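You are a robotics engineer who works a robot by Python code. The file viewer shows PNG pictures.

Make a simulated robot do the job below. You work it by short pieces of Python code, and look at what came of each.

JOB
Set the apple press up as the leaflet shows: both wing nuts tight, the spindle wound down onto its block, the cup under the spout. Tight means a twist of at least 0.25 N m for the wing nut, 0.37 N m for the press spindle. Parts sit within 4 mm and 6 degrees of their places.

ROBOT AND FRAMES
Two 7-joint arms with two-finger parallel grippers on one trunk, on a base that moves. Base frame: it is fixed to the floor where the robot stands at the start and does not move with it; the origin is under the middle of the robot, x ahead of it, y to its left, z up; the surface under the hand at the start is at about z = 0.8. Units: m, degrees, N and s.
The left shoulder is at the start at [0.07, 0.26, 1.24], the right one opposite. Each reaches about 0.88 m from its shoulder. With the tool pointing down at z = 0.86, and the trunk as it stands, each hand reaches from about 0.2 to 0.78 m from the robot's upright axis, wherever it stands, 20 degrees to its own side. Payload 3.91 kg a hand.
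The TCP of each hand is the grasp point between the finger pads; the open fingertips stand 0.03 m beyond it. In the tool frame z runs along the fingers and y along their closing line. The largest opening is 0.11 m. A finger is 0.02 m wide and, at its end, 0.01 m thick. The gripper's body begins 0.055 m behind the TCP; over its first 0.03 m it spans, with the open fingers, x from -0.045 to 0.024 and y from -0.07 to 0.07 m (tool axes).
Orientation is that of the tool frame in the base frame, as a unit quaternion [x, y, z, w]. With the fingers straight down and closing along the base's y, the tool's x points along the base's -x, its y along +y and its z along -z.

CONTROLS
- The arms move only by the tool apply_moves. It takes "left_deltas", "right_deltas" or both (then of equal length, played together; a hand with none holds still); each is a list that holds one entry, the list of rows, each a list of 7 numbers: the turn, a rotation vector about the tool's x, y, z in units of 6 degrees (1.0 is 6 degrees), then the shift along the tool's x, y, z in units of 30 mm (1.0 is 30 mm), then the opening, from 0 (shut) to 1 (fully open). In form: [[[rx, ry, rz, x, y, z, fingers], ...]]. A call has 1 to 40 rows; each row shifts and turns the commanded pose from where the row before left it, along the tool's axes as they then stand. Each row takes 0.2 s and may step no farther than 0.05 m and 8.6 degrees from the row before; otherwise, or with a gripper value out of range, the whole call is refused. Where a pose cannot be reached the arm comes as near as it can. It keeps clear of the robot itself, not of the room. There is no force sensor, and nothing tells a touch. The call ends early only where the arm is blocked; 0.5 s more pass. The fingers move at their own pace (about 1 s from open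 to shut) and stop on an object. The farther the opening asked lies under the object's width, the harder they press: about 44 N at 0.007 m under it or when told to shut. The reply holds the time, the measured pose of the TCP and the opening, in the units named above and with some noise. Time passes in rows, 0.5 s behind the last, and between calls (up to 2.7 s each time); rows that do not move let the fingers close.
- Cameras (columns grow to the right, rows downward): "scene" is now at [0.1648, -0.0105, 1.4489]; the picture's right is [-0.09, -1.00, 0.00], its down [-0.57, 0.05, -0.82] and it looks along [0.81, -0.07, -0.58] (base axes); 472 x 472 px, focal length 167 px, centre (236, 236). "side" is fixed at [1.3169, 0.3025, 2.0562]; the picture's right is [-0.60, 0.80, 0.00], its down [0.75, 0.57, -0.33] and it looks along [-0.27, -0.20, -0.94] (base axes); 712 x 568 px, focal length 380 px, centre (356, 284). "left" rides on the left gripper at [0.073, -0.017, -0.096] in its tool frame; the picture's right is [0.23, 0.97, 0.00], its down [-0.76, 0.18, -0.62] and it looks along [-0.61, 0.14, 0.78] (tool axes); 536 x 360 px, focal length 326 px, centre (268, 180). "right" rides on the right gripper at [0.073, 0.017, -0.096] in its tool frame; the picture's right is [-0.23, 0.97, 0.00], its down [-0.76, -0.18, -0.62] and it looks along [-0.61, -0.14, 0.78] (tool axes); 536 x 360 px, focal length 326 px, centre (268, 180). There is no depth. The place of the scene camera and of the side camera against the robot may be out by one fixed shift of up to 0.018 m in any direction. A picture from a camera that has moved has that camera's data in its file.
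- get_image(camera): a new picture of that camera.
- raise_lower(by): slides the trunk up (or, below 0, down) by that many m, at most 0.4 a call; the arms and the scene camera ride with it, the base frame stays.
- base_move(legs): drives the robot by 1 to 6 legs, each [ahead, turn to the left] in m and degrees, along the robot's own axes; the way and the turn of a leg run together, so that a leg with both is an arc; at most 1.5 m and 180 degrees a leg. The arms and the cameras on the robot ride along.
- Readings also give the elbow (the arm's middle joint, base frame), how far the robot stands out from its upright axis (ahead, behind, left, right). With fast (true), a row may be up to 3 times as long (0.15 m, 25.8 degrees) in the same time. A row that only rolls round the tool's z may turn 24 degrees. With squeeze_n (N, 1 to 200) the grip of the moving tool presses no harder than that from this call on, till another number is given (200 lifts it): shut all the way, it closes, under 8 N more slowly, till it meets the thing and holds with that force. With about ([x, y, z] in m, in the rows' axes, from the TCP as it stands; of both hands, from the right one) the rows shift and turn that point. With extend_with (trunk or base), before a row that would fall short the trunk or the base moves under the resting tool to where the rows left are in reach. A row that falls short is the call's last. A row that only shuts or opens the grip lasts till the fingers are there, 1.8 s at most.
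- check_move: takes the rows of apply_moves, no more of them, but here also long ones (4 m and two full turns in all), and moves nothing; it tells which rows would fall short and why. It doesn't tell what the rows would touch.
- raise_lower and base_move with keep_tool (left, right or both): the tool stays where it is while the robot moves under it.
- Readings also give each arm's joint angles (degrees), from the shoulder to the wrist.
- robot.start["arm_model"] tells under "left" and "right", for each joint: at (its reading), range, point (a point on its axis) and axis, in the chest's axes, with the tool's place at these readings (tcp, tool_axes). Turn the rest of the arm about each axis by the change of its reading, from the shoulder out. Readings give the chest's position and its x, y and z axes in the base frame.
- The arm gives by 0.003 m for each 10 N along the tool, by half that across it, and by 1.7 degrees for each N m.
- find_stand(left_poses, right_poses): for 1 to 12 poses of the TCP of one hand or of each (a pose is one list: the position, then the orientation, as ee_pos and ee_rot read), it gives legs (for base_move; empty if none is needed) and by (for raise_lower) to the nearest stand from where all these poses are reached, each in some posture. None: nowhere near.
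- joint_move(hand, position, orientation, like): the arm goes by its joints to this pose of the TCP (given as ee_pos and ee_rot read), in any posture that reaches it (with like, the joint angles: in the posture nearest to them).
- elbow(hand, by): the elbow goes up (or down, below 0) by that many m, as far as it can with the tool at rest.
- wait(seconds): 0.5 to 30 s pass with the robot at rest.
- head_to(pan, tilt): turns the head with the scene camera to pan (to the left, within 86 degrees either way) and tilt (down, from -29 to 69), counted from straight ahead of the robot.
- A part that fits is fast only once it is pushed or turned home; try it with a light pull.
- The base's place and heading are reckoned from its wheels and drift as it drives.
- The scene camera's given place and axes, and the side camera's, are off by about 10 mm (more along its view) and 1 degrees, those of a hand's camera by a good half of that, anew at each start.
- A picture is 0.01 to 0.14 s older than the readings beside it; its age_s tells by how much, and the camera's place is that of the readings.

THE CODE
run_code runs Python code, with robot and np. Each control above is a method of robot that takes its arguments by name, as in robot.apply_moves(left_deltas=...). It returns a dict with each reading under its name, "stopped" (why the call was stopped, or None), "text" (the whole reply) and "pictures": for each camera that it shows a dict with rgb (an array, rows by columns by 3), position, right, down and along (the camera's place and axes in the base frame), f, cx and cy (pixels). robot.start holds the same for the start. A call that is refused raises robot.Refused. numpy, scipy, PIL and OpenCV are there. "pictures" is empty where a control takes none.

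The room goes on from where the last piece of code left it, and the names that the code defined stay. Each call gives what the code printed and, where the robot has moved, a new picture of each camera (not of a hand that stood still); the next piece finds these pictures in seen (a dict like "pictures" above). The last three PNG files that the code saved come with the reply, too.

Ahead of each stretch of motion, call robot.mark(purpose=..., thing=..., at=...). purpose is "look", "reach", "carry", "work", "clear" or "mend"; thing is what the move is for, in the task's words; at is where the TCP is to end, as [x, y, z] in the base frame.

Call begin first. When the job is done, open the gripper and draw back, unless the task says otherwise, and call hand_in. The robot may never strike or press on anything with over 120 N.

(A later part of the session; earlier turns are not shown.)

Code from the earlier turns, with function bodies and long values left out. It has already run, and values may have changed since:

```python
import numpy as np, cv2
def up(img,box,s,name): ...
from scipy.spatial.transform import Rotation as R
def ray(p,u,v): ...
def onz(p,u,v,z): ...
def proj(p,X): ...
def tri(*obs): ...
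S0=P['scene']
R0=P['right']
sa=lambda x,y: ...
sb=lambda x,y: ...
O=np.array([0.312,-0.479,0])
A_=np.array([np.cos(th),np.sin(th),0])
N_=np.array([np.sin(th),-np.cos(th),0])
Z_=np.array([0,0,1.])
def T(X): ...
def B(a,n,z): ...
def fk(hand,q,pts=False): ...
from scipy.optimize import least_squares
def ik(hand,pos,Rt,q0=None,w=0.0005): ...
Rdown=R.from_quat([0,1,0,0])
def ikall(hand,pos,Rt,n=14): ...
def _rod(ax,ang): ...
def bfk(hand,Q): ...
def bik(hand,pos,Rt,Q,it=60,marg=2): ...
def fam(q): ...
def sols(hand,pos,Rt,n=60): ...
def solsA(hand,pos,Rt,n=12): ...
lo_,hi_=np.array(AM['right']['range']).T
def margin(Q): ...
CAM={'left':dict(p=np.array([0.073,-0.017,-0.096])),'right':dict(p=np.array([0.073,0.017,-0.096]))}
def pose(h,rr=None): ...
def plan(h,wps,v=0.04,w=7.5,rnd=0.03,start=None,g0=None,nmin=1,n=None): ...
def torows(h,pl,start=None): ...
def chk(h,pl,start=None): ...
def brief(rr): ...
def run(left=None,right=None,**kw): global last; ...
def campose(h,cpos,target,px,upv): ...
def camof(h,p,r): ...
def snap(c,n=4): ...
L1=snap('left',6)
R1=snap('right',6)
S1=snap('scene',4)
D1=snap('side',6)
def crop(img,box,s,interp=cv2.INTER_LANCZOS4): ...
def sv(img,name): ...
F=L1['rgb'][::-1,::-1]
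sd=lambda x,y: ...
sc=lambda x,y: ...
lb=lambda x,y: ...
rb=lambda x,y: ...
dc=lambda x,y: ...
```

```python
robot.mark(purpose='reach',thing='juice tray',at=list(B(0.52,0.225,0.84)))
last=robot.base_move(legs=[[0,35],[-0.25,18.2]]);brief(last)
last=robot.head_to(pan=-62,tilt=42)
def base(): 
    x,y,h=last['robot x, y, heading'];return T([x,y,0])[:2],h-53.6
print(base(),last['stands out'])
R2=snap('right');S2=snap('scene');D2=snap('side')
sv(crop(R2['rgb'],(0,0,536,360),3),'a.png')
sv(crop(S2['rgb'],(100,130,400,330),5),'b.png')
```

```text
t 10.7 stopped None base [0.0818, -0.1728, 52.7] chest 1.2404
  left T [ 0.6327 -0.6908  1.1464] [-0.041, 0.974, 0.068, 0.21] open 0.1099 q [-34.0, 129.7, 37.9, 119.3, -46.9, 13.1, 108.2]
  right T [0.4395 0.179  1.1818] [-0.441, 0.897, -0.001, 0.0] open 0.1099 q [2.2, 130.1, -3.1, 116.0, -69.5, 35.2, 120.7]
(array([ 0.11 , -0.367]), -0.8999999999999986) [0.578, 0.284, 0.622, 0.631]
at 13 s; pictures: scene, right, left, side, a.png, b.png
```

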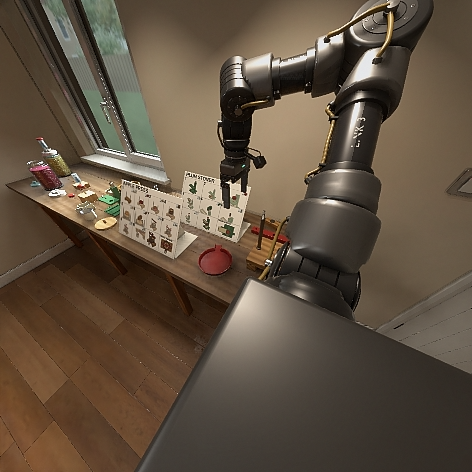

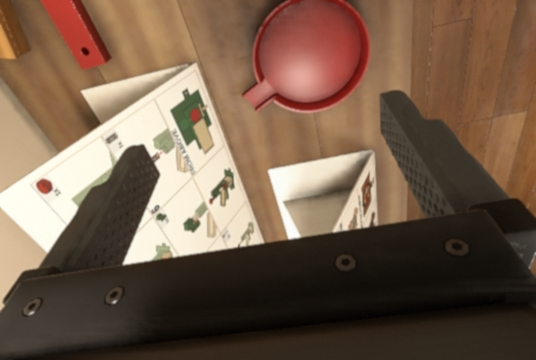

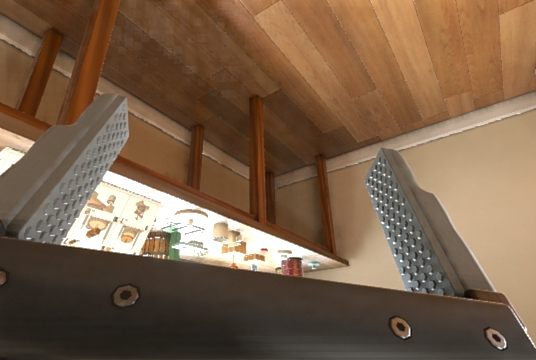

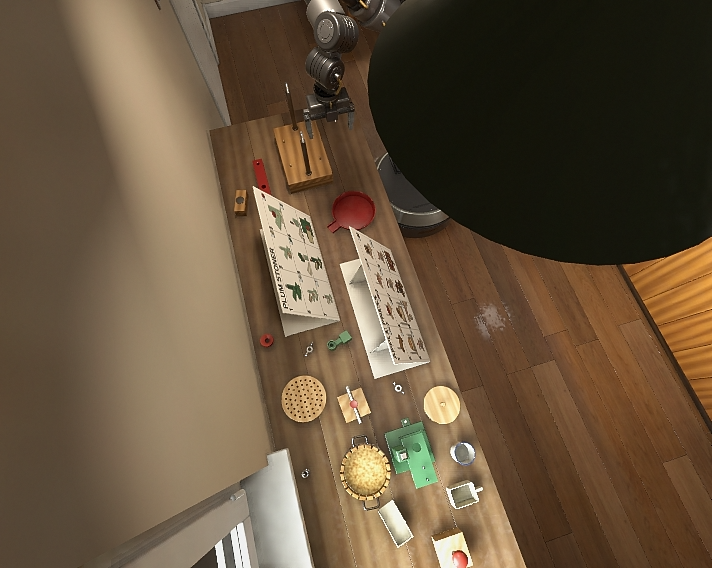

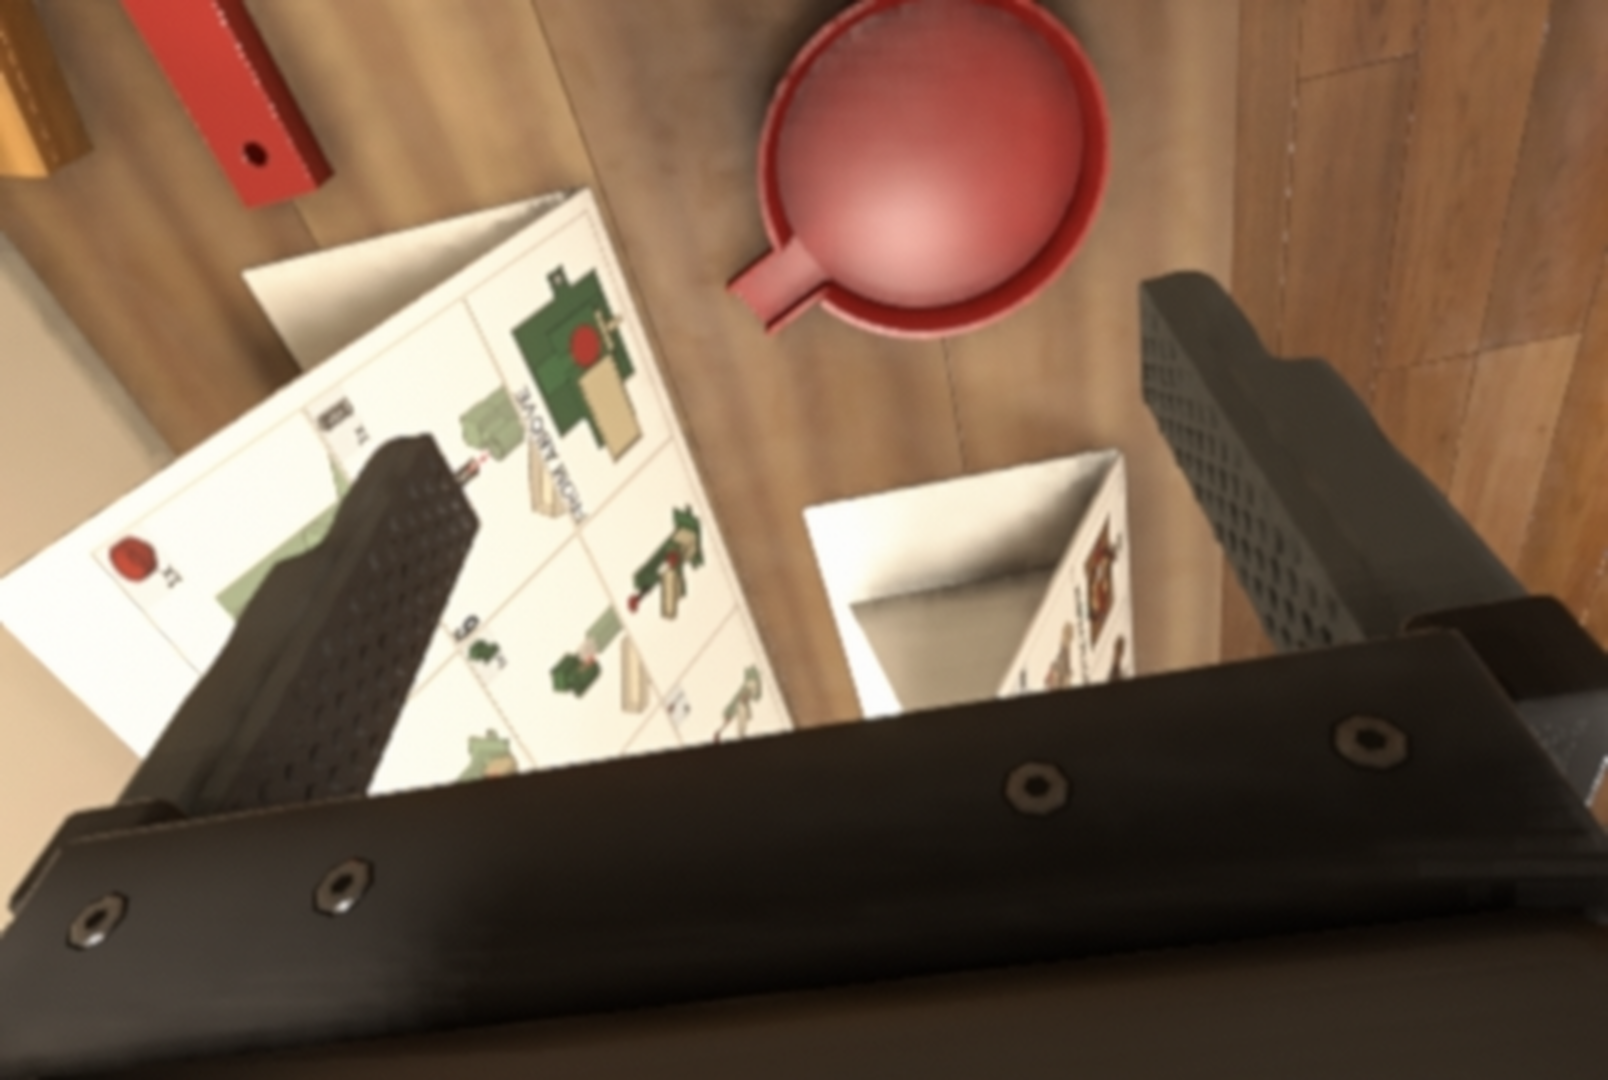

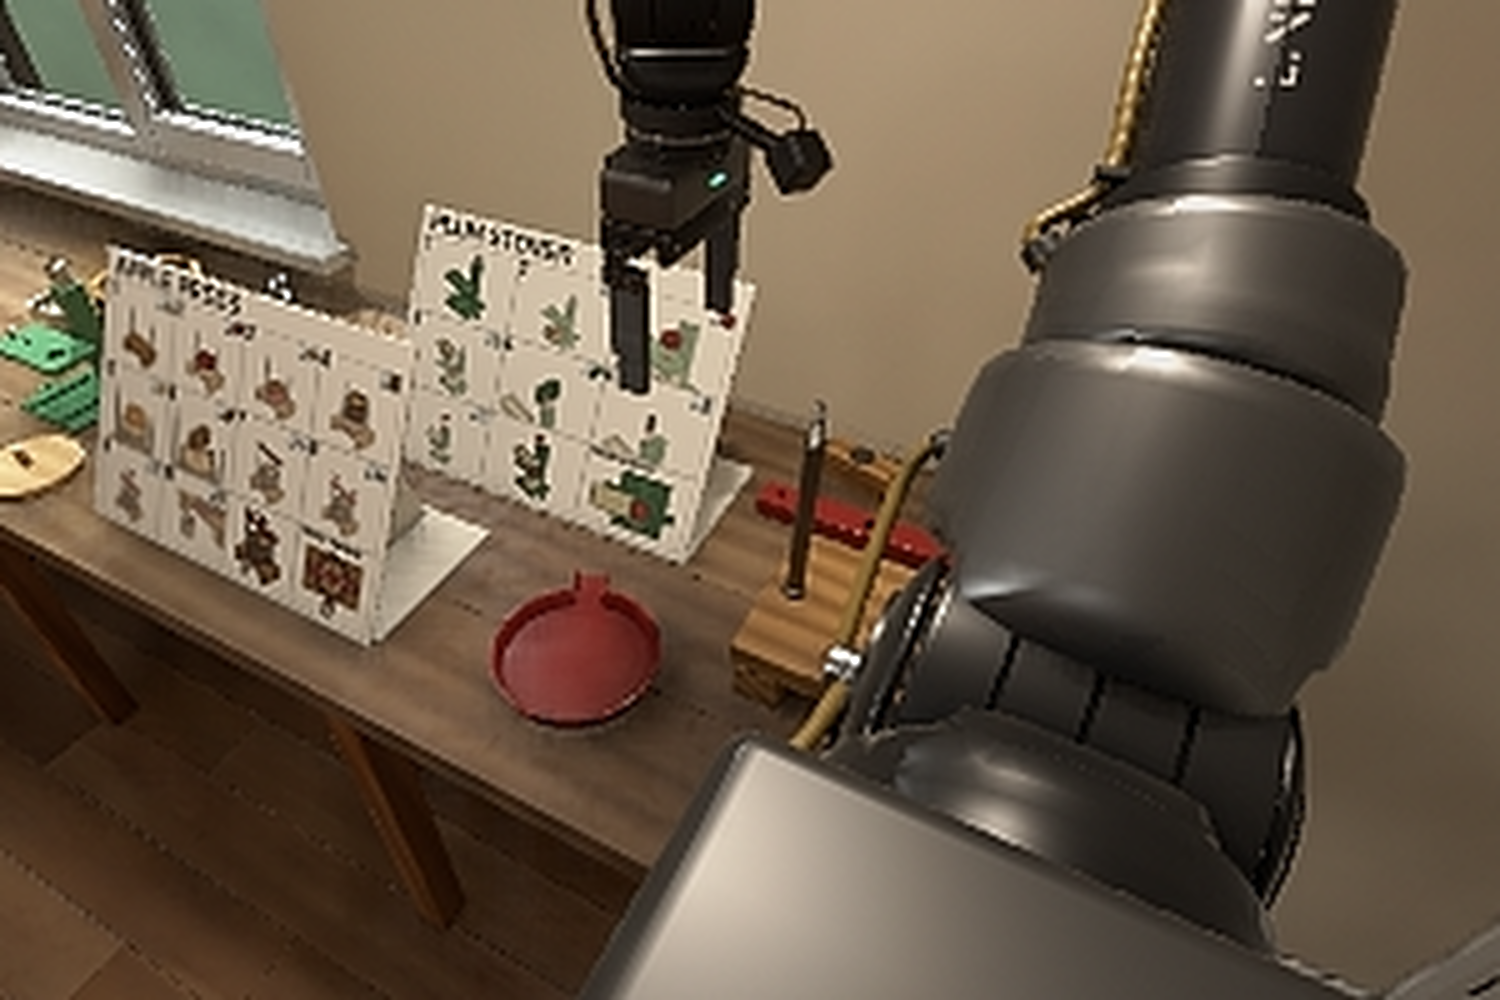

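```python
def bil(img,uv):
    uv=np.asarray(uv,np.float32);sh=uv.shape[:-1];m=uv.reshape(1,-1,2)-0.5
    return cv2.remap(img.astype(np.float32),m[...,0],m[...,1],cv2.INTER_CUBIC,borderMode=cv2.BORDER_REPLICATE).reshape(*sh,-1)
def circ(c,r,n=72,a0=0,a1=360):
    t=np.radians(np.linspace(a0,a1,n,endpoint=(a1-a0)<360));return np.array(c)+r*(np.cos(t)[:,None]*A_-np.sin(t)[:,None]*N_)
def show(p,box,s,name,curves=(),pts=(),gain=1.0,grid=0):
    im=crop(np.clip(p['rgb']*gain,0,255).astype(np.uint8),box,s,cv2.INTER_CUBIC).copy();o=np.array(box[:2])
    cols=[(0,255,0),(0,255,255),(255,255,0),(255,0,255),(80,120,255),(255,255,255)]
    for i,c in enumerate(curves):
        uv=(proj(p,c)-o)*s
        for q in uv:
            if np.all(np.abs(q)<5000): cv2.circle(im,(int(q[0]*8),int(q[1]*8)),10,cols[i%6],-1,cv2.LINE_AA,3)
    for q in pts:
        q=(np.array(q)-o)*s;cv2.drawMarker(im,(int(round(q[0])),int(round(q[1]))),(0,255,0),cv2.MARKER_CROSS,12,1)
    if name: sv(im,name)
    return im
def seg(a,b,n=20): return np.linspace(np.array(a,float),np.array(b,float),n)
pts=[(760,170),(775,95),(820,35),(1075,45),(1108,130),(1095,220),(1040,295),(930,338),(860,325)]
for z in(0.815,0.82):
    X=np.array([T(onz(R2,x/3,y/3,z)) for x,y in pts])
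    s=least_squares(lambda c:np.hypot(X[:,0]-c[0],X[:,1]-c[1])-c[2],[0.53,0.14,0.08]);print(z,s.x,s.fun.std())
    for nm,(x,y) in dict(s1=(727,288),s2=(770,335)).items():
        d=T(onz(R2,x/3,y/3,z-0.005))[:2]-s.x[:2];print(nm,d,np.hypot(*d),np.degrees(np.arctan2(-d[1],d[0])))
def RT(psi,tilt=0,roll=0):
    return R.from_euler('z',53.6+psi,degrees=True)*Rdown*R.from_euler('yx',[tilt,roll],degrees=True)
def rel(pos,rt,st):
    a,n,hd,cz=st;Rz=R.from_euler('z',53.6+hd,degrees=True)
    return Rz.inv().apply(np.array(pos)-B(a,n,cz)),(Rz.inv()*rt).as_matrix()
def reach(an,rt,st):
    Q,_=solsA('right',*rel(B(*an),rt,st),n=16)
    if not len(Q): return None
    m=np.minimum(Q-lo_,hi_-Q).min(1);i=m.argmax();return round(m[i]),Q[i].round().tolist()
def pol(c,r,phi): return c[0]+r*np.cos(np.radians(phi)),c[1]-r*np.sin(np.radians(phi))
for cz in(1.24,1.19):
  st=(0.11,-0.367,-0.9,cz)
  for dl,sg in((30,90),(-30,-90),(-30,90)):
    print(cz,dl,sg,reach((*pol((0.527,0.143),0.078,-62+dl),0.835),RT(-62+dl+sg),st),reach((*pol((0.25,0.265),0.078,90+dl),0.895),RT(90+dl+sg),st),reach((*pol((0.25,0.265),0.078,90+dl),0.94),RT(90+dl+sg),st))
```

```text
0.815 [0.5308 0.1418 0.0812] 0.0006078275039930744
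s1 [0.0296 0.1101] 0.11401879018402536 -74.96661877260689
s2 [0.0602 0.096 ] 0.11329522301811769 -57.91948261199322
0.82 [0.529  0.142  0.0804] 0.000601257816314772
s1 [0.0293 0.1089] 0.11280231927869479 -74.95701669113207
s2 [0.0595 0.095 ] 0.11209191138369631 -57.910651666633655
1.24 30 90 None (12, [33.0, 117.0, -92.0, 132.0, -32.0, -14.0, -114.0]) (9, [10.0, 125.0, -81.0, 135.0, -18.0, -9.0, -112.0])
1.24 -30 -90 None (16, [57.0, 107.0, -90.0, 128.0, -59.0, -11.0, 137.0]) (12, [44.0, 112.0, -73.0, 132.0, -59.0, -6.0, 140.0])
1.24 -30 90 None (16, [59.0, 107.0, -91.0, 128.0, -60.0, -11.0, -43.0]) (12, [27.0, 114.0, -66.0, 132.0, -49.0, -5.0, -40.0])
1.19 30 90 None (8, [-5.0, 128.0, -78.0, 136.0, -4.0, -8.0, -113.0]) (6, [-3.0, 136.0, -79.0, 138.0, -5.0, -2.0, -113.0])
1.19 -30 -90 (10, [-56.0, 130.0, -3.0, 96.0, -23.0, 15.0, -52.0]) (12, [-3.0, 123.0, -57.0, 132.0, -24.0, -5.0, 140.0]) (9, [-10.0, 135.0, -59.0, 135.0, -12.0, 1.0, 141.0])
1.19 -30 90 (10, [-56.0, 127.0, 1.0, 96.0, -28.0, 14.0, 126.0]) (12, [-28.0, 133.0, -58.0, 132.0, 3.0, -5.0, -40.0]) (9, [-6.0, 133.0, -58.0, 135.0, -17.0, 1.0, -39.0])
at 13 s; pictures: none, as the robot has not moved
```

```python
VIEWS=[]
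def keep(p,cam,stand,name):
    p=dict(p);p.update(cam=cam,stand=stand,name=name,tool=pose(cam) if cam in('left','right') else None);VIEWS.append(p);return p
for p,c,s_,nm in((R0,'right',0,'R0'),(R1,'right',1,'R1'),(R2,'right',2,'R2'),(D1,'side',-1,'D1'),(L1,'left',1,'L1'),(S0,'scene',0,'S0')):
    p.update(cam=c,stand=s_,name=nm)
STAND=2
def look(name,c='right',n=4):
    p=keep(snap(c,n),c,STAND,name);globals()[name]=p;return p
def go(wps,h='right',**kw):
    akw={k:kw.pop(k) for k in('squeeze_n','extend_with') if k in kw}
    pl=plan(h,wps,**kw);rows=torows(h,pl)
    t=robot.check_move(**{h+'_deltas':[rows[:40]]})['text']
    if 'every row' not in t and 'extend_with' not in akw: print('NOT RUN:',len(rows),t);return None
    return run(**{h:pl},**akw)
robot.mark(purpose='reach',thing='juice tray',at=list(B(0.521,0.219,0.835)))
last=robot.raise_lower(by=-0.06);brief(last)
if go([(B(0.50,0.195,1.01),RT(100),0.6)],w=8):
    look('R3');show(R3,(0,0,536,360),3,'a.png')
```

```text
t 13.9 stopped None base [0.0819, -0.1727, 52.7] chest 1.1801
  left T [ 0.6331 -0.6914  1.088 ] [-0.041, 0.974, 0.068, 0.21] open 0.1099 q [-33.9, 129.8, 37.8, 119.3, -46.8, 13.1, 108.2]
  right T [0.4379 0.1803 1.1228] [-0.441, 0.897, -0.001, 0.001] open 0.1099 q [2.2, 130.1, -2.9, 115.8, -69.8, 35.3, 120.5]
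right 15 rows; err mm [-0.1  1.4 -1.6] deg [ 0.11 -0.03  0.16]
t 17.6 stopped None base [0.0819, -0.1727, 52.7] chest 1.1801
  left T [ 0.6338 -0.6904  1.0856] [-0.041, 0.974, 0.068, 0.21] open 0.1099 q [-34.0, 129.8, 37.7, 119.3, -46.8, 13.1, 108.2]
  right T [0.5011 0.1941 1.0084] [0.974, -0.227, 0.0, -0.001] open 0.07 q [-20.9, 128.7, -3.5, 109.5, -50.8, 24.6, 23.3]
at 18 s; pictures: scene, right, left, side, a.png
```

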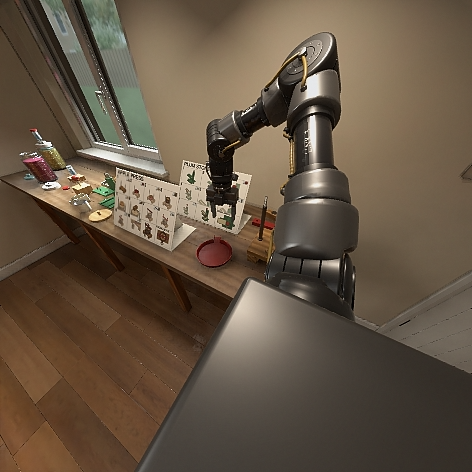

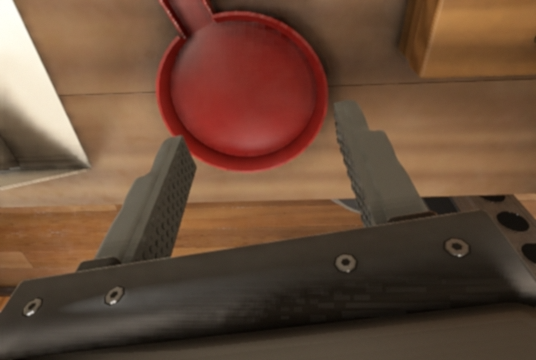

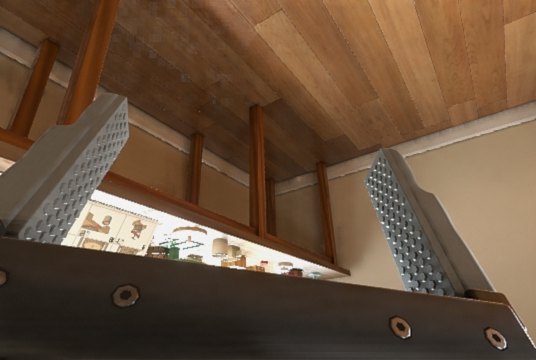

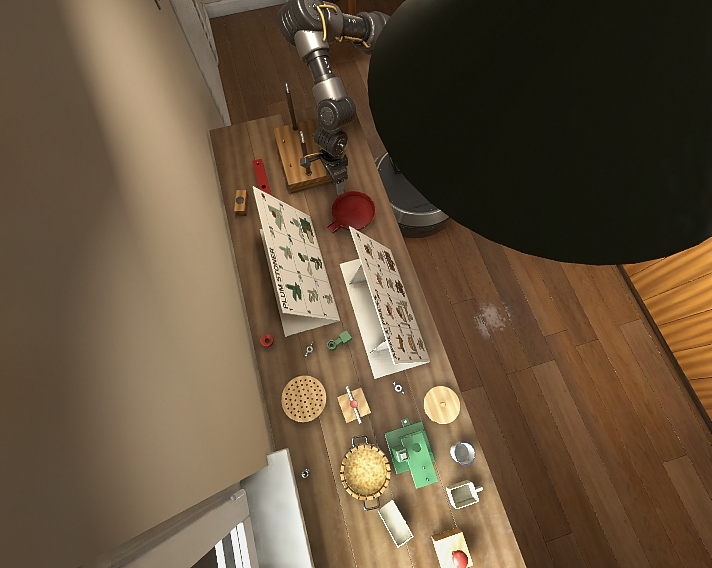

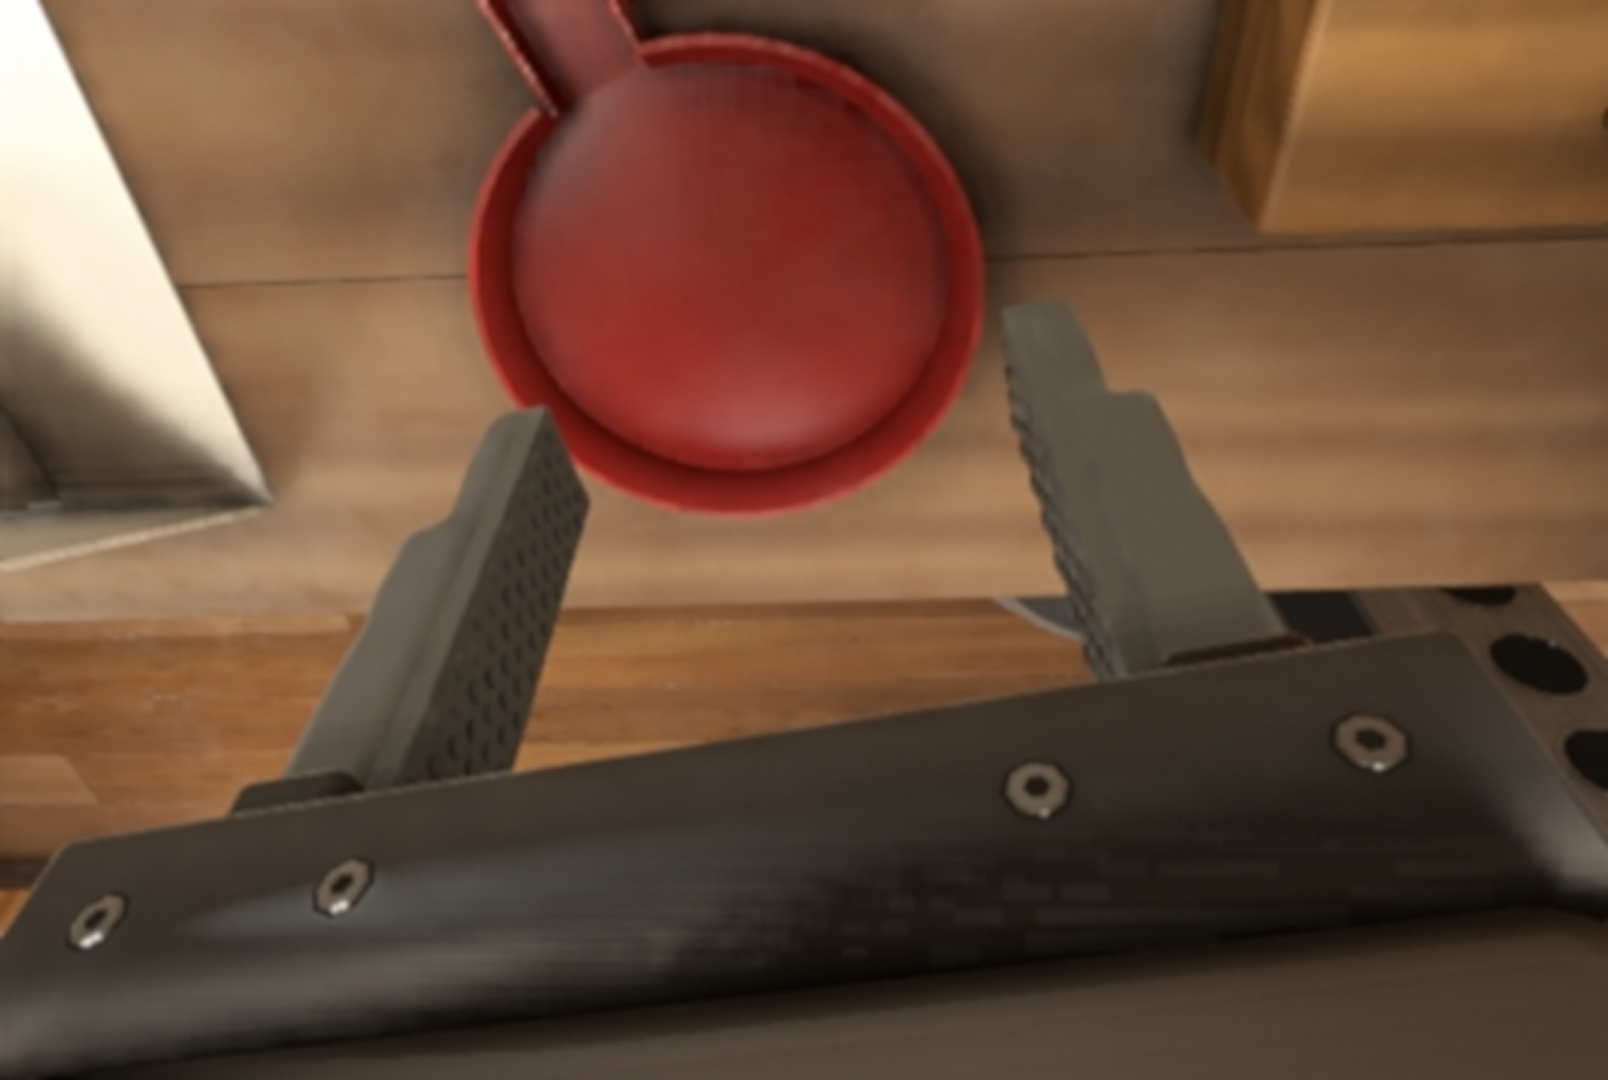

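```python
def fkw(h,rr=None):
    rr=rr or last;p,Rt=fk(h,rr[h+'_joint angles']);C=np.array(rr['chest axes']).T
    return C@p+np.array(rr['chest position']),R.from_matrix(C@Rt)
def camtool(p):
    h=p['cam'];M=np.array([p['right'],p['down'],p['along']]).T;rt=R.from_matrix(M@CAM[h]['R'].T)
    return np.array(p['position'])-rt.apply(CAM[h]['p']),rt
print('read',T(pose('right')[0]),'fk',T(fkw('right')[0]),'cam',T(camtool(R3)[0]))
for i in range(3):
    g=robot.get_image(camera='right');print(g['right_ee_pos'] if 'right_ee_pos' in g else g.keys(),g['pictures']['right']['position'])
if go([(B(0.521,0.219,0.90),RT(174),0.35)],w=8):
    look('R4');show(R4,(0,0,536,360),3,'a.png',[circ(B(0.529,0.142,0.82),0.0804)])
    print('read',T(pose('right')[0]),'fk',T(fkw('right')[0]),'cam',T(camtool(R4)[0]))
```

```text
read [0.5011 0.1941 1.0084] fk [0.5015 0.1953 1.0083] cam [0.5007 0.1951 1.0075]
dict_keys(['stopped', 'text', 'taken', 'pictures']) [ 0.8245 -0.2395  1.1032]
dict_keys(['stopped', 'text', 'taken', 'pictures']) [ 0.8245 -0.2395  1.1032]
dict_keys(['stopped', 'text', 'taken', 'pictures']) [ 0.8245 -0.2395  1.1032]
right 11 rows; err mm [-0.3  0.3  0. ] deg [-0.35  0.22 -0.06]
t 20.4 stopped None base [0.0819, -0.1727, 52.7] chest 1.1795
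  left T [ 0.6335 -0.6903  1.0858] [-0.041, 0.974, 0.068, 0.21] open 0.1099 q [-33.9, 129.8, 37.8, 119.2, -46.8, 13.2, 108.2]
  right T [0.521  0.2185 0.9   ] [0.915, 0.403, -0.003, 0.002] open 0.0427 q [-41.6, 130.5, -7.0, 101.3, -31.0, 19.6, -49.0]
read [0.521  0.2185 0.9   ] fk [0.5213 0.22   0.9002] cam [0.5199 0.2203 0.8989]
at 20 s; pictures: scene, right, side, a.png
```

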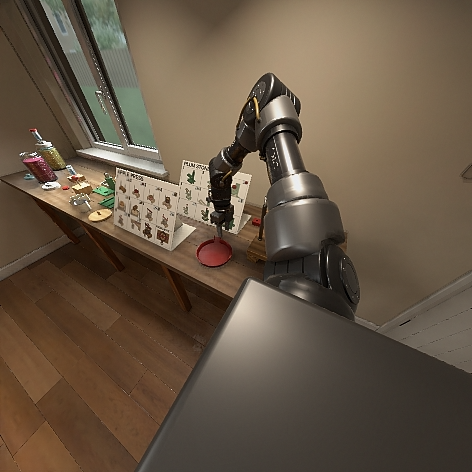

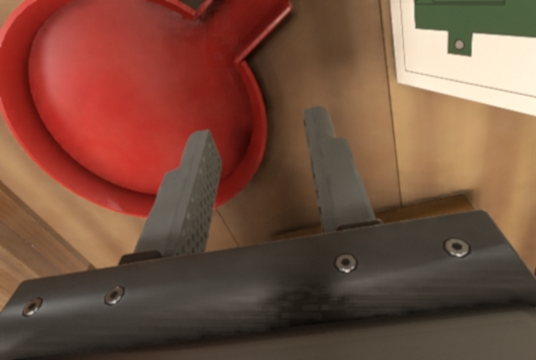

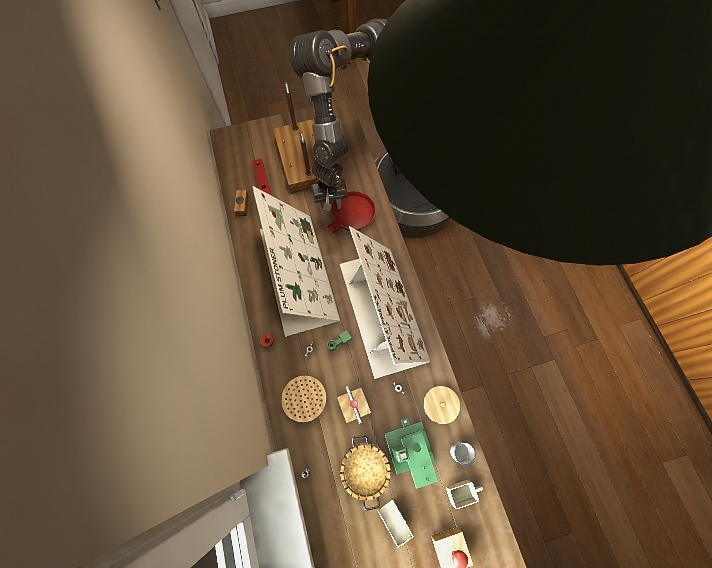

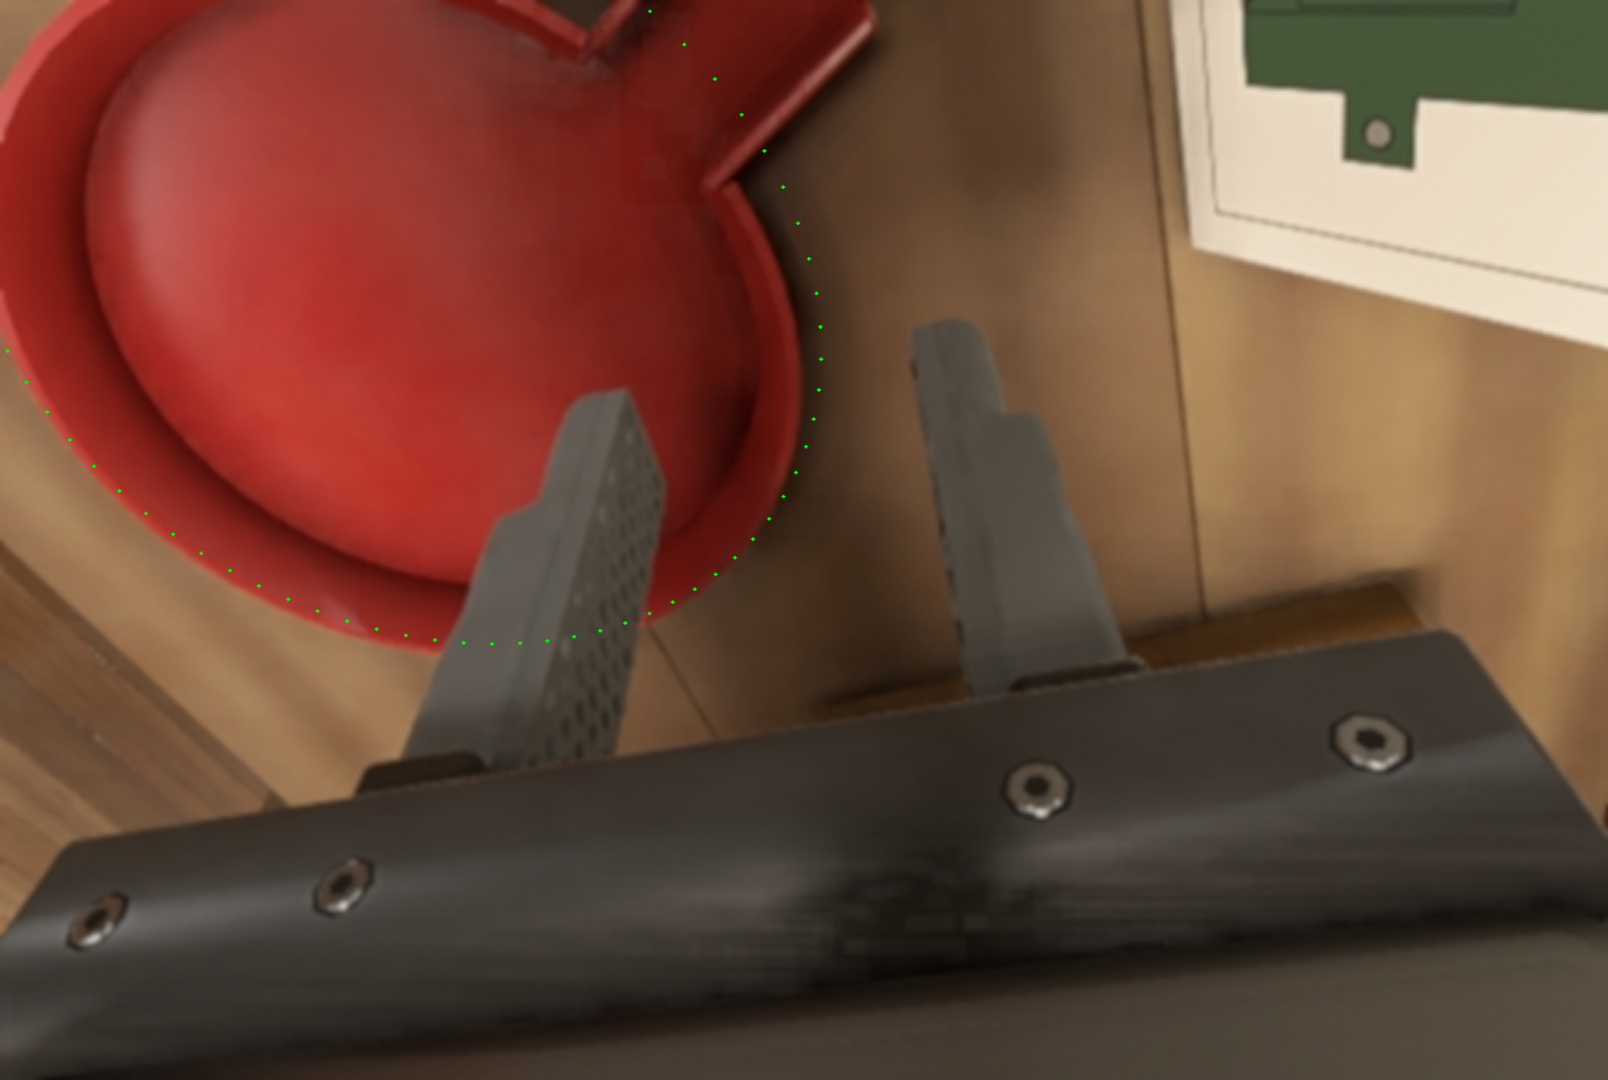

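```python
def tiles(items,name,half=12,s=12,cols=4,gain=1.0):
    """items: (view,u,v); tiles centred on (u,v) with a cross there and ticks each 5 px"""
    out=[]
    for it in items:
        p,u,v=it[:3];g=(np.arange(2*half*s)+0.5)/s-half
        uv=np.stack(np.meshgrid(u+g,v+g),-1).astype(np.float32)-0.5
        im=np.clip(cv2.remap(p['rgb'].astype(np.float32),uv[...,0],uv[...,1],cv2.INTER_CUBIC,borderMode=cv2.BORDER_REPLICATE)*(it[3] if len(it)>3 else gain),0,255).astype(np.uint8)
        c=half*s
        for d in(-1,1):
            cv2.line(im,(c+d*6,c),(c+d*18,c),(0,255,0),1);cv2.line(im,(c,c+d*6),(c,c+d*18),(0,255,0),1)
        cv2.putText(im,f"{p.get('name','')} {u:.1f},{v:.1f}",(3,14),0,0.5,(0,255,255),1);im[:,-1]=255;im[-1]=255
        out.append(im)
    while len(out)%cols: out.append(out[0]*0)
    sv(np.vstack([np.hstack(out[i:i+cols]) for i in range(0,len(out),cols)]),name)
tiles([(R2,143.5,144.3),(R2,160,174),(R2,380,94),(R2,381,133),
       (R3,182.3,135.3),(R3,196.5,167.5),(R3,334,103),(R3,338,140),
       (R4,208.7,129.3),(R4,222,163),(R4,303.7,109.7),(R4,312,145)],'a.png',gain=1.5)
tiles([(R2,196.7,62),(R4,397.3,82.3),(R2,374,149.5),(R3,91,166.7),(R3,420.5,77.3),(R1,502.3,22.5),(R2,85.3,51.3),(R1,393.3,174.8),
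       (R2,242.5,96),(R2,256.7,111.5),(R4,292.5,8),(R4,236.5,62.5)],'b.png')
```

```text
at 20 s; pictures: a.png, b.png
```

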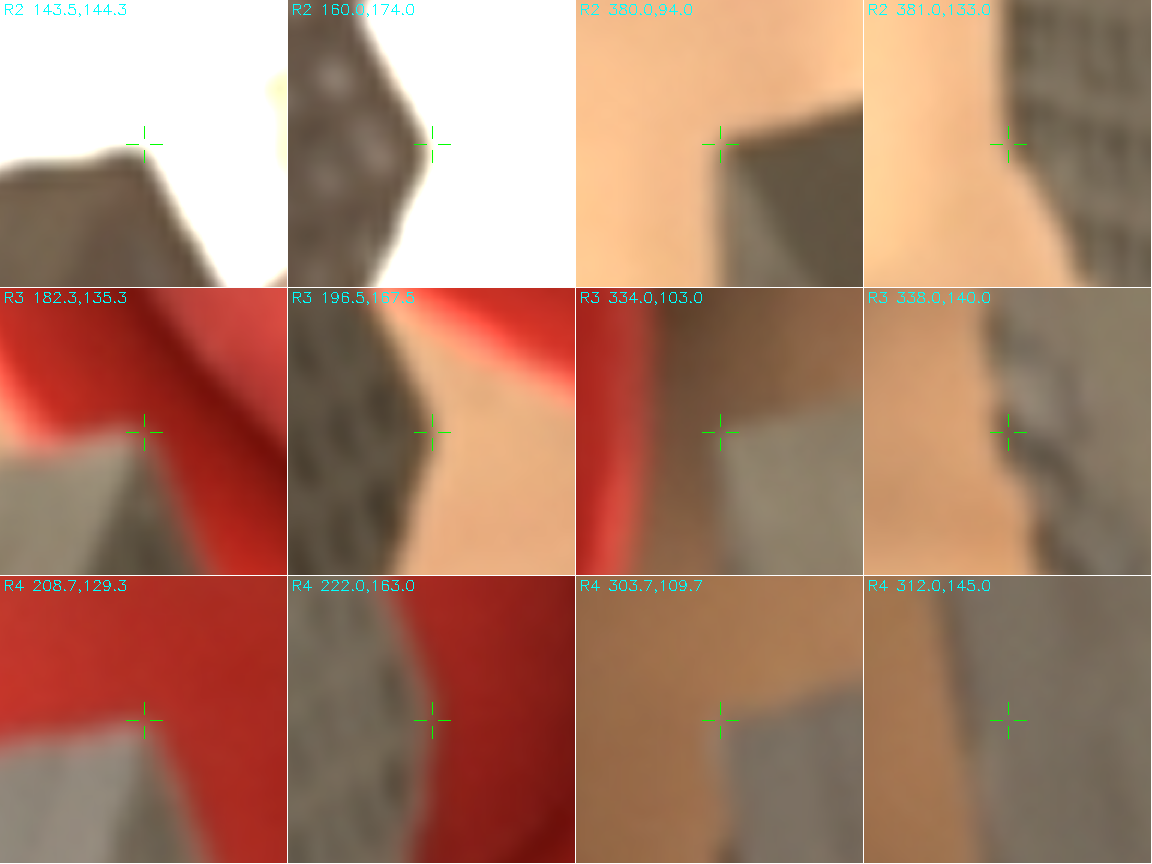

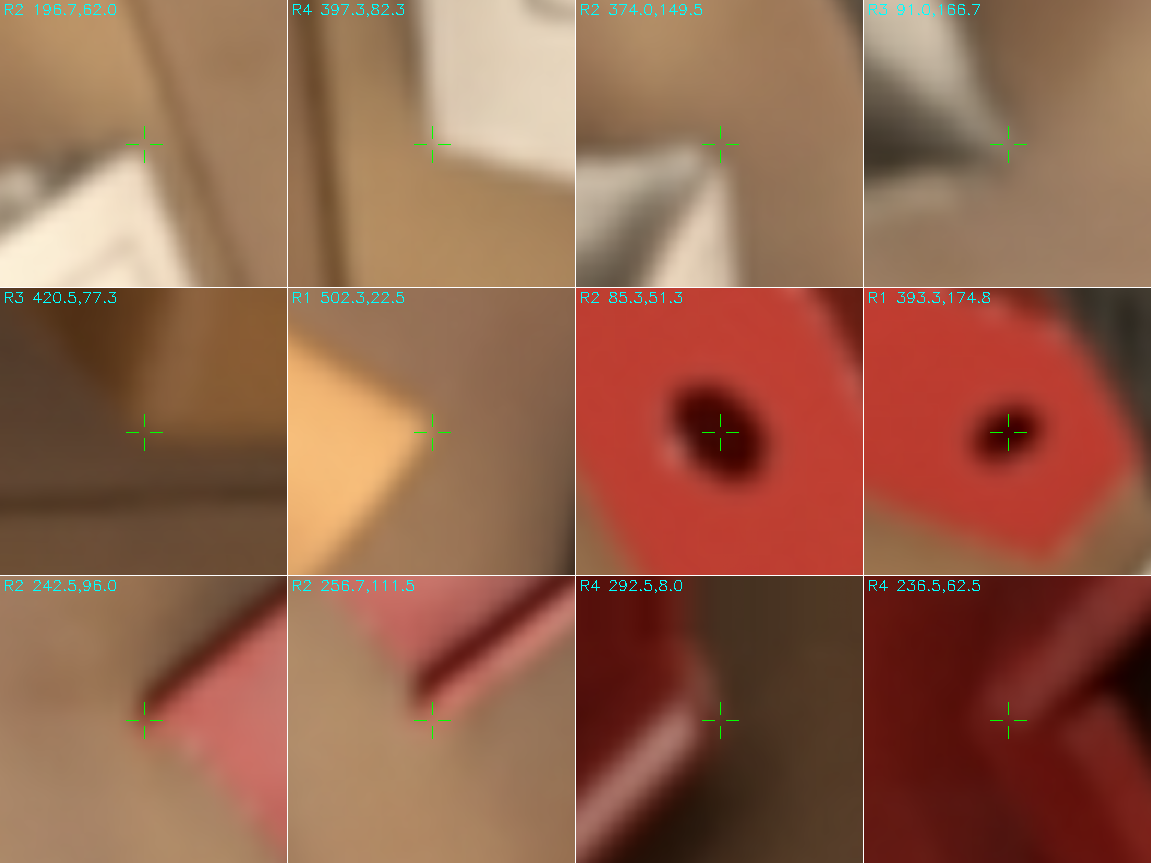

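```python
class BA:
    def __init__(s): s.x={};s.pr={};s.obs={}
    def add(s,k,v,sig):
        v=np.atleast_1d(np.array(v,float));s.x[k]=v.copy();s.pr[k]=(v.copy(),np.broadcast_to(np.array(sig,float),v.shape).copy())
    def solve(s,keys=None,obs=None,verbose=True):
        keys=keys or list(s.x);ob=[s.obs[o] for o in (obs or s.obs)]
        sz=np.cumsum([0]+[len(s.x[k]) for k in keys]);sc=np.concatenate([np.minimum(s.pr[k][1],0.01) for k in keys])
        def un(v):
            x=dict(s.x)
            for i,k in enumerate(keys): x[k]=v[sz[i]:sz[i+1]]
            x['_c']={};return x
        def rob(r): return np.sign(r)*np.sqrt(8*(np.sqrt(1+r*r/4)-1))
        def f(v):
            x=un(v);return np.concatenate([rob(np.ravel(o(x))) for o in ob]+[(x[k]-s.pr[k][0])/s.pr[k][1] for k in keys])
        r=least_squares(f,np.concatenate([s.x[k] for k in keys]),x_scale=sc,method='lm',max_nfev=3000)
        x=un(r.x);sd=np.sqrt(np.diag(np.linalg.pinv(r.jac.T@r.jac)));s.sd=getattr(s,'sd',{})
        for i,k in enumerate(keys): s.x[k]=x[k].copy();s.sd[k]=sd[sz[i]:sz[i+1]]
        if verbose: print('rms',{k:round(float(np.sqrt(np.mean(np.square(s.obs[k](x))))),1) for k in (obs or s.obs)})
    def p(s,*ks):
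        for k in ks: print(k,s.x[k],'+-',s.sd.get(k))
ba=BA()
ba.add('cam_right',np.zeros(6),[.006]*3+[.012]*3);ba.add('cam_left',np.zeros(6),[.006]*3+[.012]*3)
ba.add('cam_side',np.zeros(6),[.02]*3+[.02]*3);ba.add('cam_scene',np.zeros(6),[.02]*3+[.02]*3)
SPOS={0:np.array([0,0,0.]),1:np.array([0.265,0,0]),2:np.array([0.082,-0.173,0])}
for k in(0,1): ba.add(f'st{k}',np.zeros(3),[.01,.01,.02])
def stand_tf(k,x=None):
    x=x or ba.x
    if f'st{k}' not in x: return np.eye(3),np.zeros(3)
    d=x[f'st{k}'];c,s_=np.cos(d[2]),np.sin(d[2]);Rz=np.array([[c,-s_,0],[s_,c,0],[0,0,1]])
    return Rz,SPOS[k]-Rz@SPOS[k]+d[0]*A_+d[1]*N_
def cc(p,x=None):
    """the view with its camera corrected, in the world (stand 2) frame"""
    x=x or ba.x;ch=x.get('_c')
    if ch is not None and p['name'] in ch: return ch[p['name']]
    M=np.array([p['right'],p['down'],p['along']]).T;d=x['cam_'+p['cam']].copy()
    if 'v'+p['name'] in x: d=d+x['v'+p['name']]
    pos=p['position']+M@d[:3];M=M@R.from_rotvec(d[3:]).as_matrix()
    Rz,t=stand_tf(p['stand'],x);M=Rz@M
    o=dict(p,position=Rz@pos+t,right=M[:,0],down=M[:,1],along=M[:,2])
    if ch is not None: ch[p['name']]=o
    return o
def toolcam(h,x=None):
    x=x or ba.x;d=x['cam_'+h];M=CAM[h]['R'];pos=CAM[h]['p']+M@d[:3];M=M@R.from_rotvec(d[3:]).as_matrix()
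    return dict(position=pos,right=M[:,0],down=M[:,1],along=M[:,2],f=326.,cx=268.,cy=180.)
def addview(p): ba.add('v'+p['name'],np.zeros(6),[.0004]*3+[.001]*3)
def Bv(X): X=np.asarray(X);return O+X[...,0:1]*A_+X[...,1:2]*N_+X[...,2:3]*Z_
def Tv(X): X=np.asarray(X)-O;return np.stack([X@A_,X@N_,X[...,2]],-1)
def obs_pt(key,fn,p,u,v,sig=0.5):
    g=(lambda x:x[fn]) if isinstance(fn,str) else fn
    ba.obs[f'{key}@{p["name"]}']=lambda x:(proj(cc(p,x),Bv(g(x)))-[u,v])/sig
def edges(p,uv,nrm,w,rng_,sign,ridge=False,thr=2.0):
    ts=np.arange(-rng_-2,rng_+2.01,0.25);pr=bil(p['rgb'],uv[:,None]+nrm[:,None]*ts[None,:,None])@np.array(w,float)
    from scipy.ndimage import gaussian_filter1d as gf
    g=gf(pr,3,axis=1,order=2 if ridge else 1,mode='nearest')*(16 if ridge else 4);g=np.abs(g) if sign==0 else g*sign
    g=g[:,8:-8];ts=ts[8:-8];i=np.clip(g.argmax(1),1,len(ts)-2);k=np.arange(len(uv));a,b,c=g[k,i-1],g[k,i],g[k,i+1]
    t=ts[i]+0.25*np.clip(0.5*(a-c)/(a-2*b+c-1e-9),-1,1)
    return uv+nrm*t[:,None],(b>thr)&(b>=a)&(b>=c)
def free(p,uv,m=4):
    ok=(uv[:,0]>m)&(uv[:,0]<p['rgb'].shape[1]-m)&(uv[:,1]>m)&(uv[:,1]<p['rgb'].shape[0]-m)
    if p['cam']=='right' and 'open' in p:
        tc=toolcam('right');ok&=uv[:,1]<281-(uv[:,0]-22)*0.152-m
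        for sg in(-1,1):
            y0=p['open']/2;pts=[[x,sg*(y0+dy),z] for z,xs,ds in((0.03,0.011,0.009),(0.0,0.013,0.017),(-0.05,0.016,0.026)) for x in(-xs,xs) for dy in(0,ds)]
            hull=cv2.convexHull(proj(tc,pts).astype(np.float32))
            ok&=np.array([cv2.pointPolygonTest(hull,(float(a),float(b)),True)<-m for a,b in uv])
    return ok
EDG={}
def obs_curve(key,fn,p,w,sign,rng_=4,sig=0.7,ridge=False,thr=2.0,mask=None,frame='W'):
    """fn(x)->(n,3) points in table coordinates (or tool axes); normal = tangent turned to the left in the picture"""
    pj=(lambda x:proj(cc(p,x),Bv(fn(x)))) if frame=='W' else (lambda x:proj(toolcam(p['cam'],x),fn(x)))
    uv=pj(ba.x);tg=np.gradient(uv,axis=0);tg/=np.linalg.norm(tg,axis=1,keepdims=True);nr=np.stack([-tg[:,1],tg[:,0]],1)
    e,ok=edges(p,uv,nr,w,rng_,sign,ridge,thr);ok&=free(p,e)
    if mask is not None: ok&=mask(e)
    k=f'{key}@{p["name"]}';EDG[k]=(p,e[ok])
    if ok.sum()==0: ba.obs.pop(k,None);print('none',k);return
    sg=sig*max(1,np.sqrt(ok.sum()/12))
    ba.obs[k]=lambda x:np.sum((pj(x)-e)*nr,1)[ok]/sg
def cT(a,n,z,r,a0=0,a1=360,k=60):
    t=np.radians(np.linspace(a0,a1,k));return np.stack([a+r*np.cos(t),n-r*np.sin(t),z+0*t],1)
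def showe(p,box,s,name,curves=(),gain=1.0,keys=None):
    im=show(cc(p),box,s,None,[Bv(c) for c in curves],gain=gain)
    for k,(q,e) in EDG.items():
        if q['name']==p['name'] and k in ba.obs and (keys is None or k.split('@')[0] in keys):
            for u in (e-box[:2])*s: cv2.circle(im,(int(u[0]*8),int(u[1]*8)),10,(0,0,255),-1,cv2.LINE_AA,3)
    if name: sv(im,name)
    return im
for p,o in((R0,.1099),(R1,.1099),(R2,.1099),(R3,.07),(R4,.0427)): p['open']=o;addview(p)
ba.add('ftip',[0.01,0.03,0.0,-0.01],[0.002,0.001,0.001,0.002])
FT=[(.1099,-1,0,143.5,144.5),(.1099,-1,3,160,174),(.1099,1,0,380,93.7),(.1099,1,3,381,133),(.07,-1,0,182.3,135.3),(.07,-1,3,196.7,167.5),(.07,1,0,333.8,103),(.0427,-1,0,208.7,129.3),(.0427,-1,3,222.3,163),(.0427,1,0,303.7,109.7)]
ba.obs['fingers']=lambda x:np.array([proj(toolcam('right',x),[x['ftip'][i],sg*(o/2+x['ftip'][2]),x['ftip'][1]])-[u,v] for o,sg,i,u,v in FT])/0.6
ba.obs['fsym']=lambda x:[(x['ftip'][0]+x['ftip'][3])/0.0003]
ba.add('zt',[0.8],0.02)
ba.add('lfc',[0.51,0.32,0.8],0.05);obs_pt('lfc','lfc',R2,196.7,62);obs_pt('lfc','lfc',R4,397.0,82.5)
ba.add('lfa',[0.72,0.06,0.8],0.05);obs_pt('lfa','lfa',R2,374,149.5,1);obs_pt('lfa','lfa',R3,91,166.7,1)
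ba.add('tray',[0.529,0.14,0.822,0.081,0.803,0.077],[.02,.02,.02,.01,.02,.01])
ba.add('plank',[0.15,0,0.30,0,0.0,0],[.02,.02,.02,.02,.02,.02])
ba.solve(['cam_right','ftip','lfc','lfa']);ba.p('cam_right','ftip','lfc','lfa')
RED=[1,-1,0];GRAY=[.33,.33,.33]
top=lambda a0,a1:(lambda x:cT(*x['tray'][:4],a0,a1));flo=lambda a0,a1:(lambda x:cT(*x['tray'][:2],*x['tray'][4:6],a0,a1))
for it,rg in enumerate((9,4,2)):
    obs_curve('trtop',top(-50,120),R2,RED,0,rg);obs_curve('trtop',top(-30,230),R3,RED,0,rg);obs_curve('trtop',top(60,260),R4,RED,0,rg)
    ba.solve(['cam_right','ftip','lfc','lfa','tray','vR2','vR3','vR4'])
ba.p('cam_right','ftip','lfc','lfa','tray')
cv_=[top(0,360)(ba.x),flo(0,360)(ba.x)]
sv(np.hstack([showe(R2,(230,0,390,130),5,None,cv_),showe(R3,(140,0,340,180),4,None,cv_)[:650]]),'a.png');showe(R4,(0,0,320,240),4,'b.png',cv_);
```

```text
rms {'fingers': 0.7, 'fsym': 0.0, 'lfc@R2': 0.0, 'lfc@R4': 0.0, 'lfa@R2': 0.0, 'lfa@R3': 0.0}
cam_right [ 0.0042  0.0006 -0.0096  0.0014 -0.0034 -0.0032] +- [0.0004 0.001  0.0013 0.0048 0.0021 0.0021]
ftip [ 0.0098  0.0302  0.0009 -0.0098] +- [0.0002 0.001  0.0003 0.0002]
lfc [0.4933 0.3001 0.805 ] +- [0.0011 0.0008 0.0029]
lfa [0.7186 0.0546 0.7953] +- [0.0036 0.0029 0.0059]
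rms {'fingers': 0.7, 'fsym': 0.1, 'lfc@R2': 0.2, 'lfc@R4': 0.1, 'lfa@R2': 0.3, 'lfa@R3': 0.2, 'trtop@R2': 0.3, 'trtop@R3': 0.1, 'trtop@R4': 0.1}
rms {'fingers': 0.7, 'fsym': 0.1, 'lfc@R2': 0.2, 'lfc@R4': 0.1, 'lfa@R2': 0.3, 'lfa@R3': 0.2, 'trtop@R2': 0.3, 'trtop@R3': 0.1, 'trtop@R4': 0.2}
rms {'fingers': 0.7, 'fsym': 0.1, 'lfc@R2': 0.2, 'lfc@R4': 0.1, 'lfa@R2': 0.3, 'lfa@R3': 0.2, 'trtop@R2': 0.3, 'trtop@R3': 0.1, 'trtop@R4': 0.2}
cam_right [ 0.0042  0.0005 -0.0098  0.0003 -0.0033 -0.0028] +- [0.0004 0.0008 0.0012 0.0028 0.0024 0.0021]
ftip [ 0.0098  0.0302  0.001  -0.0098] +- [0.0002 0.001  0.0003 0.0002]
lfc [0.4936 0.2999 0.8055] +- [0.0007 0.0007 0.0019]
lfa [0.7182 0.055  0.796 ] +- [0.0034 0.0028 0.005 ]
tray [0.525  0.1381 0.8208 0.0819 0.803  0.077 ] +- [0.0005 0.0006 0.0017 0.0004 0.02   0.01  ]
at 20 s; pictures: a.png, b.png
```

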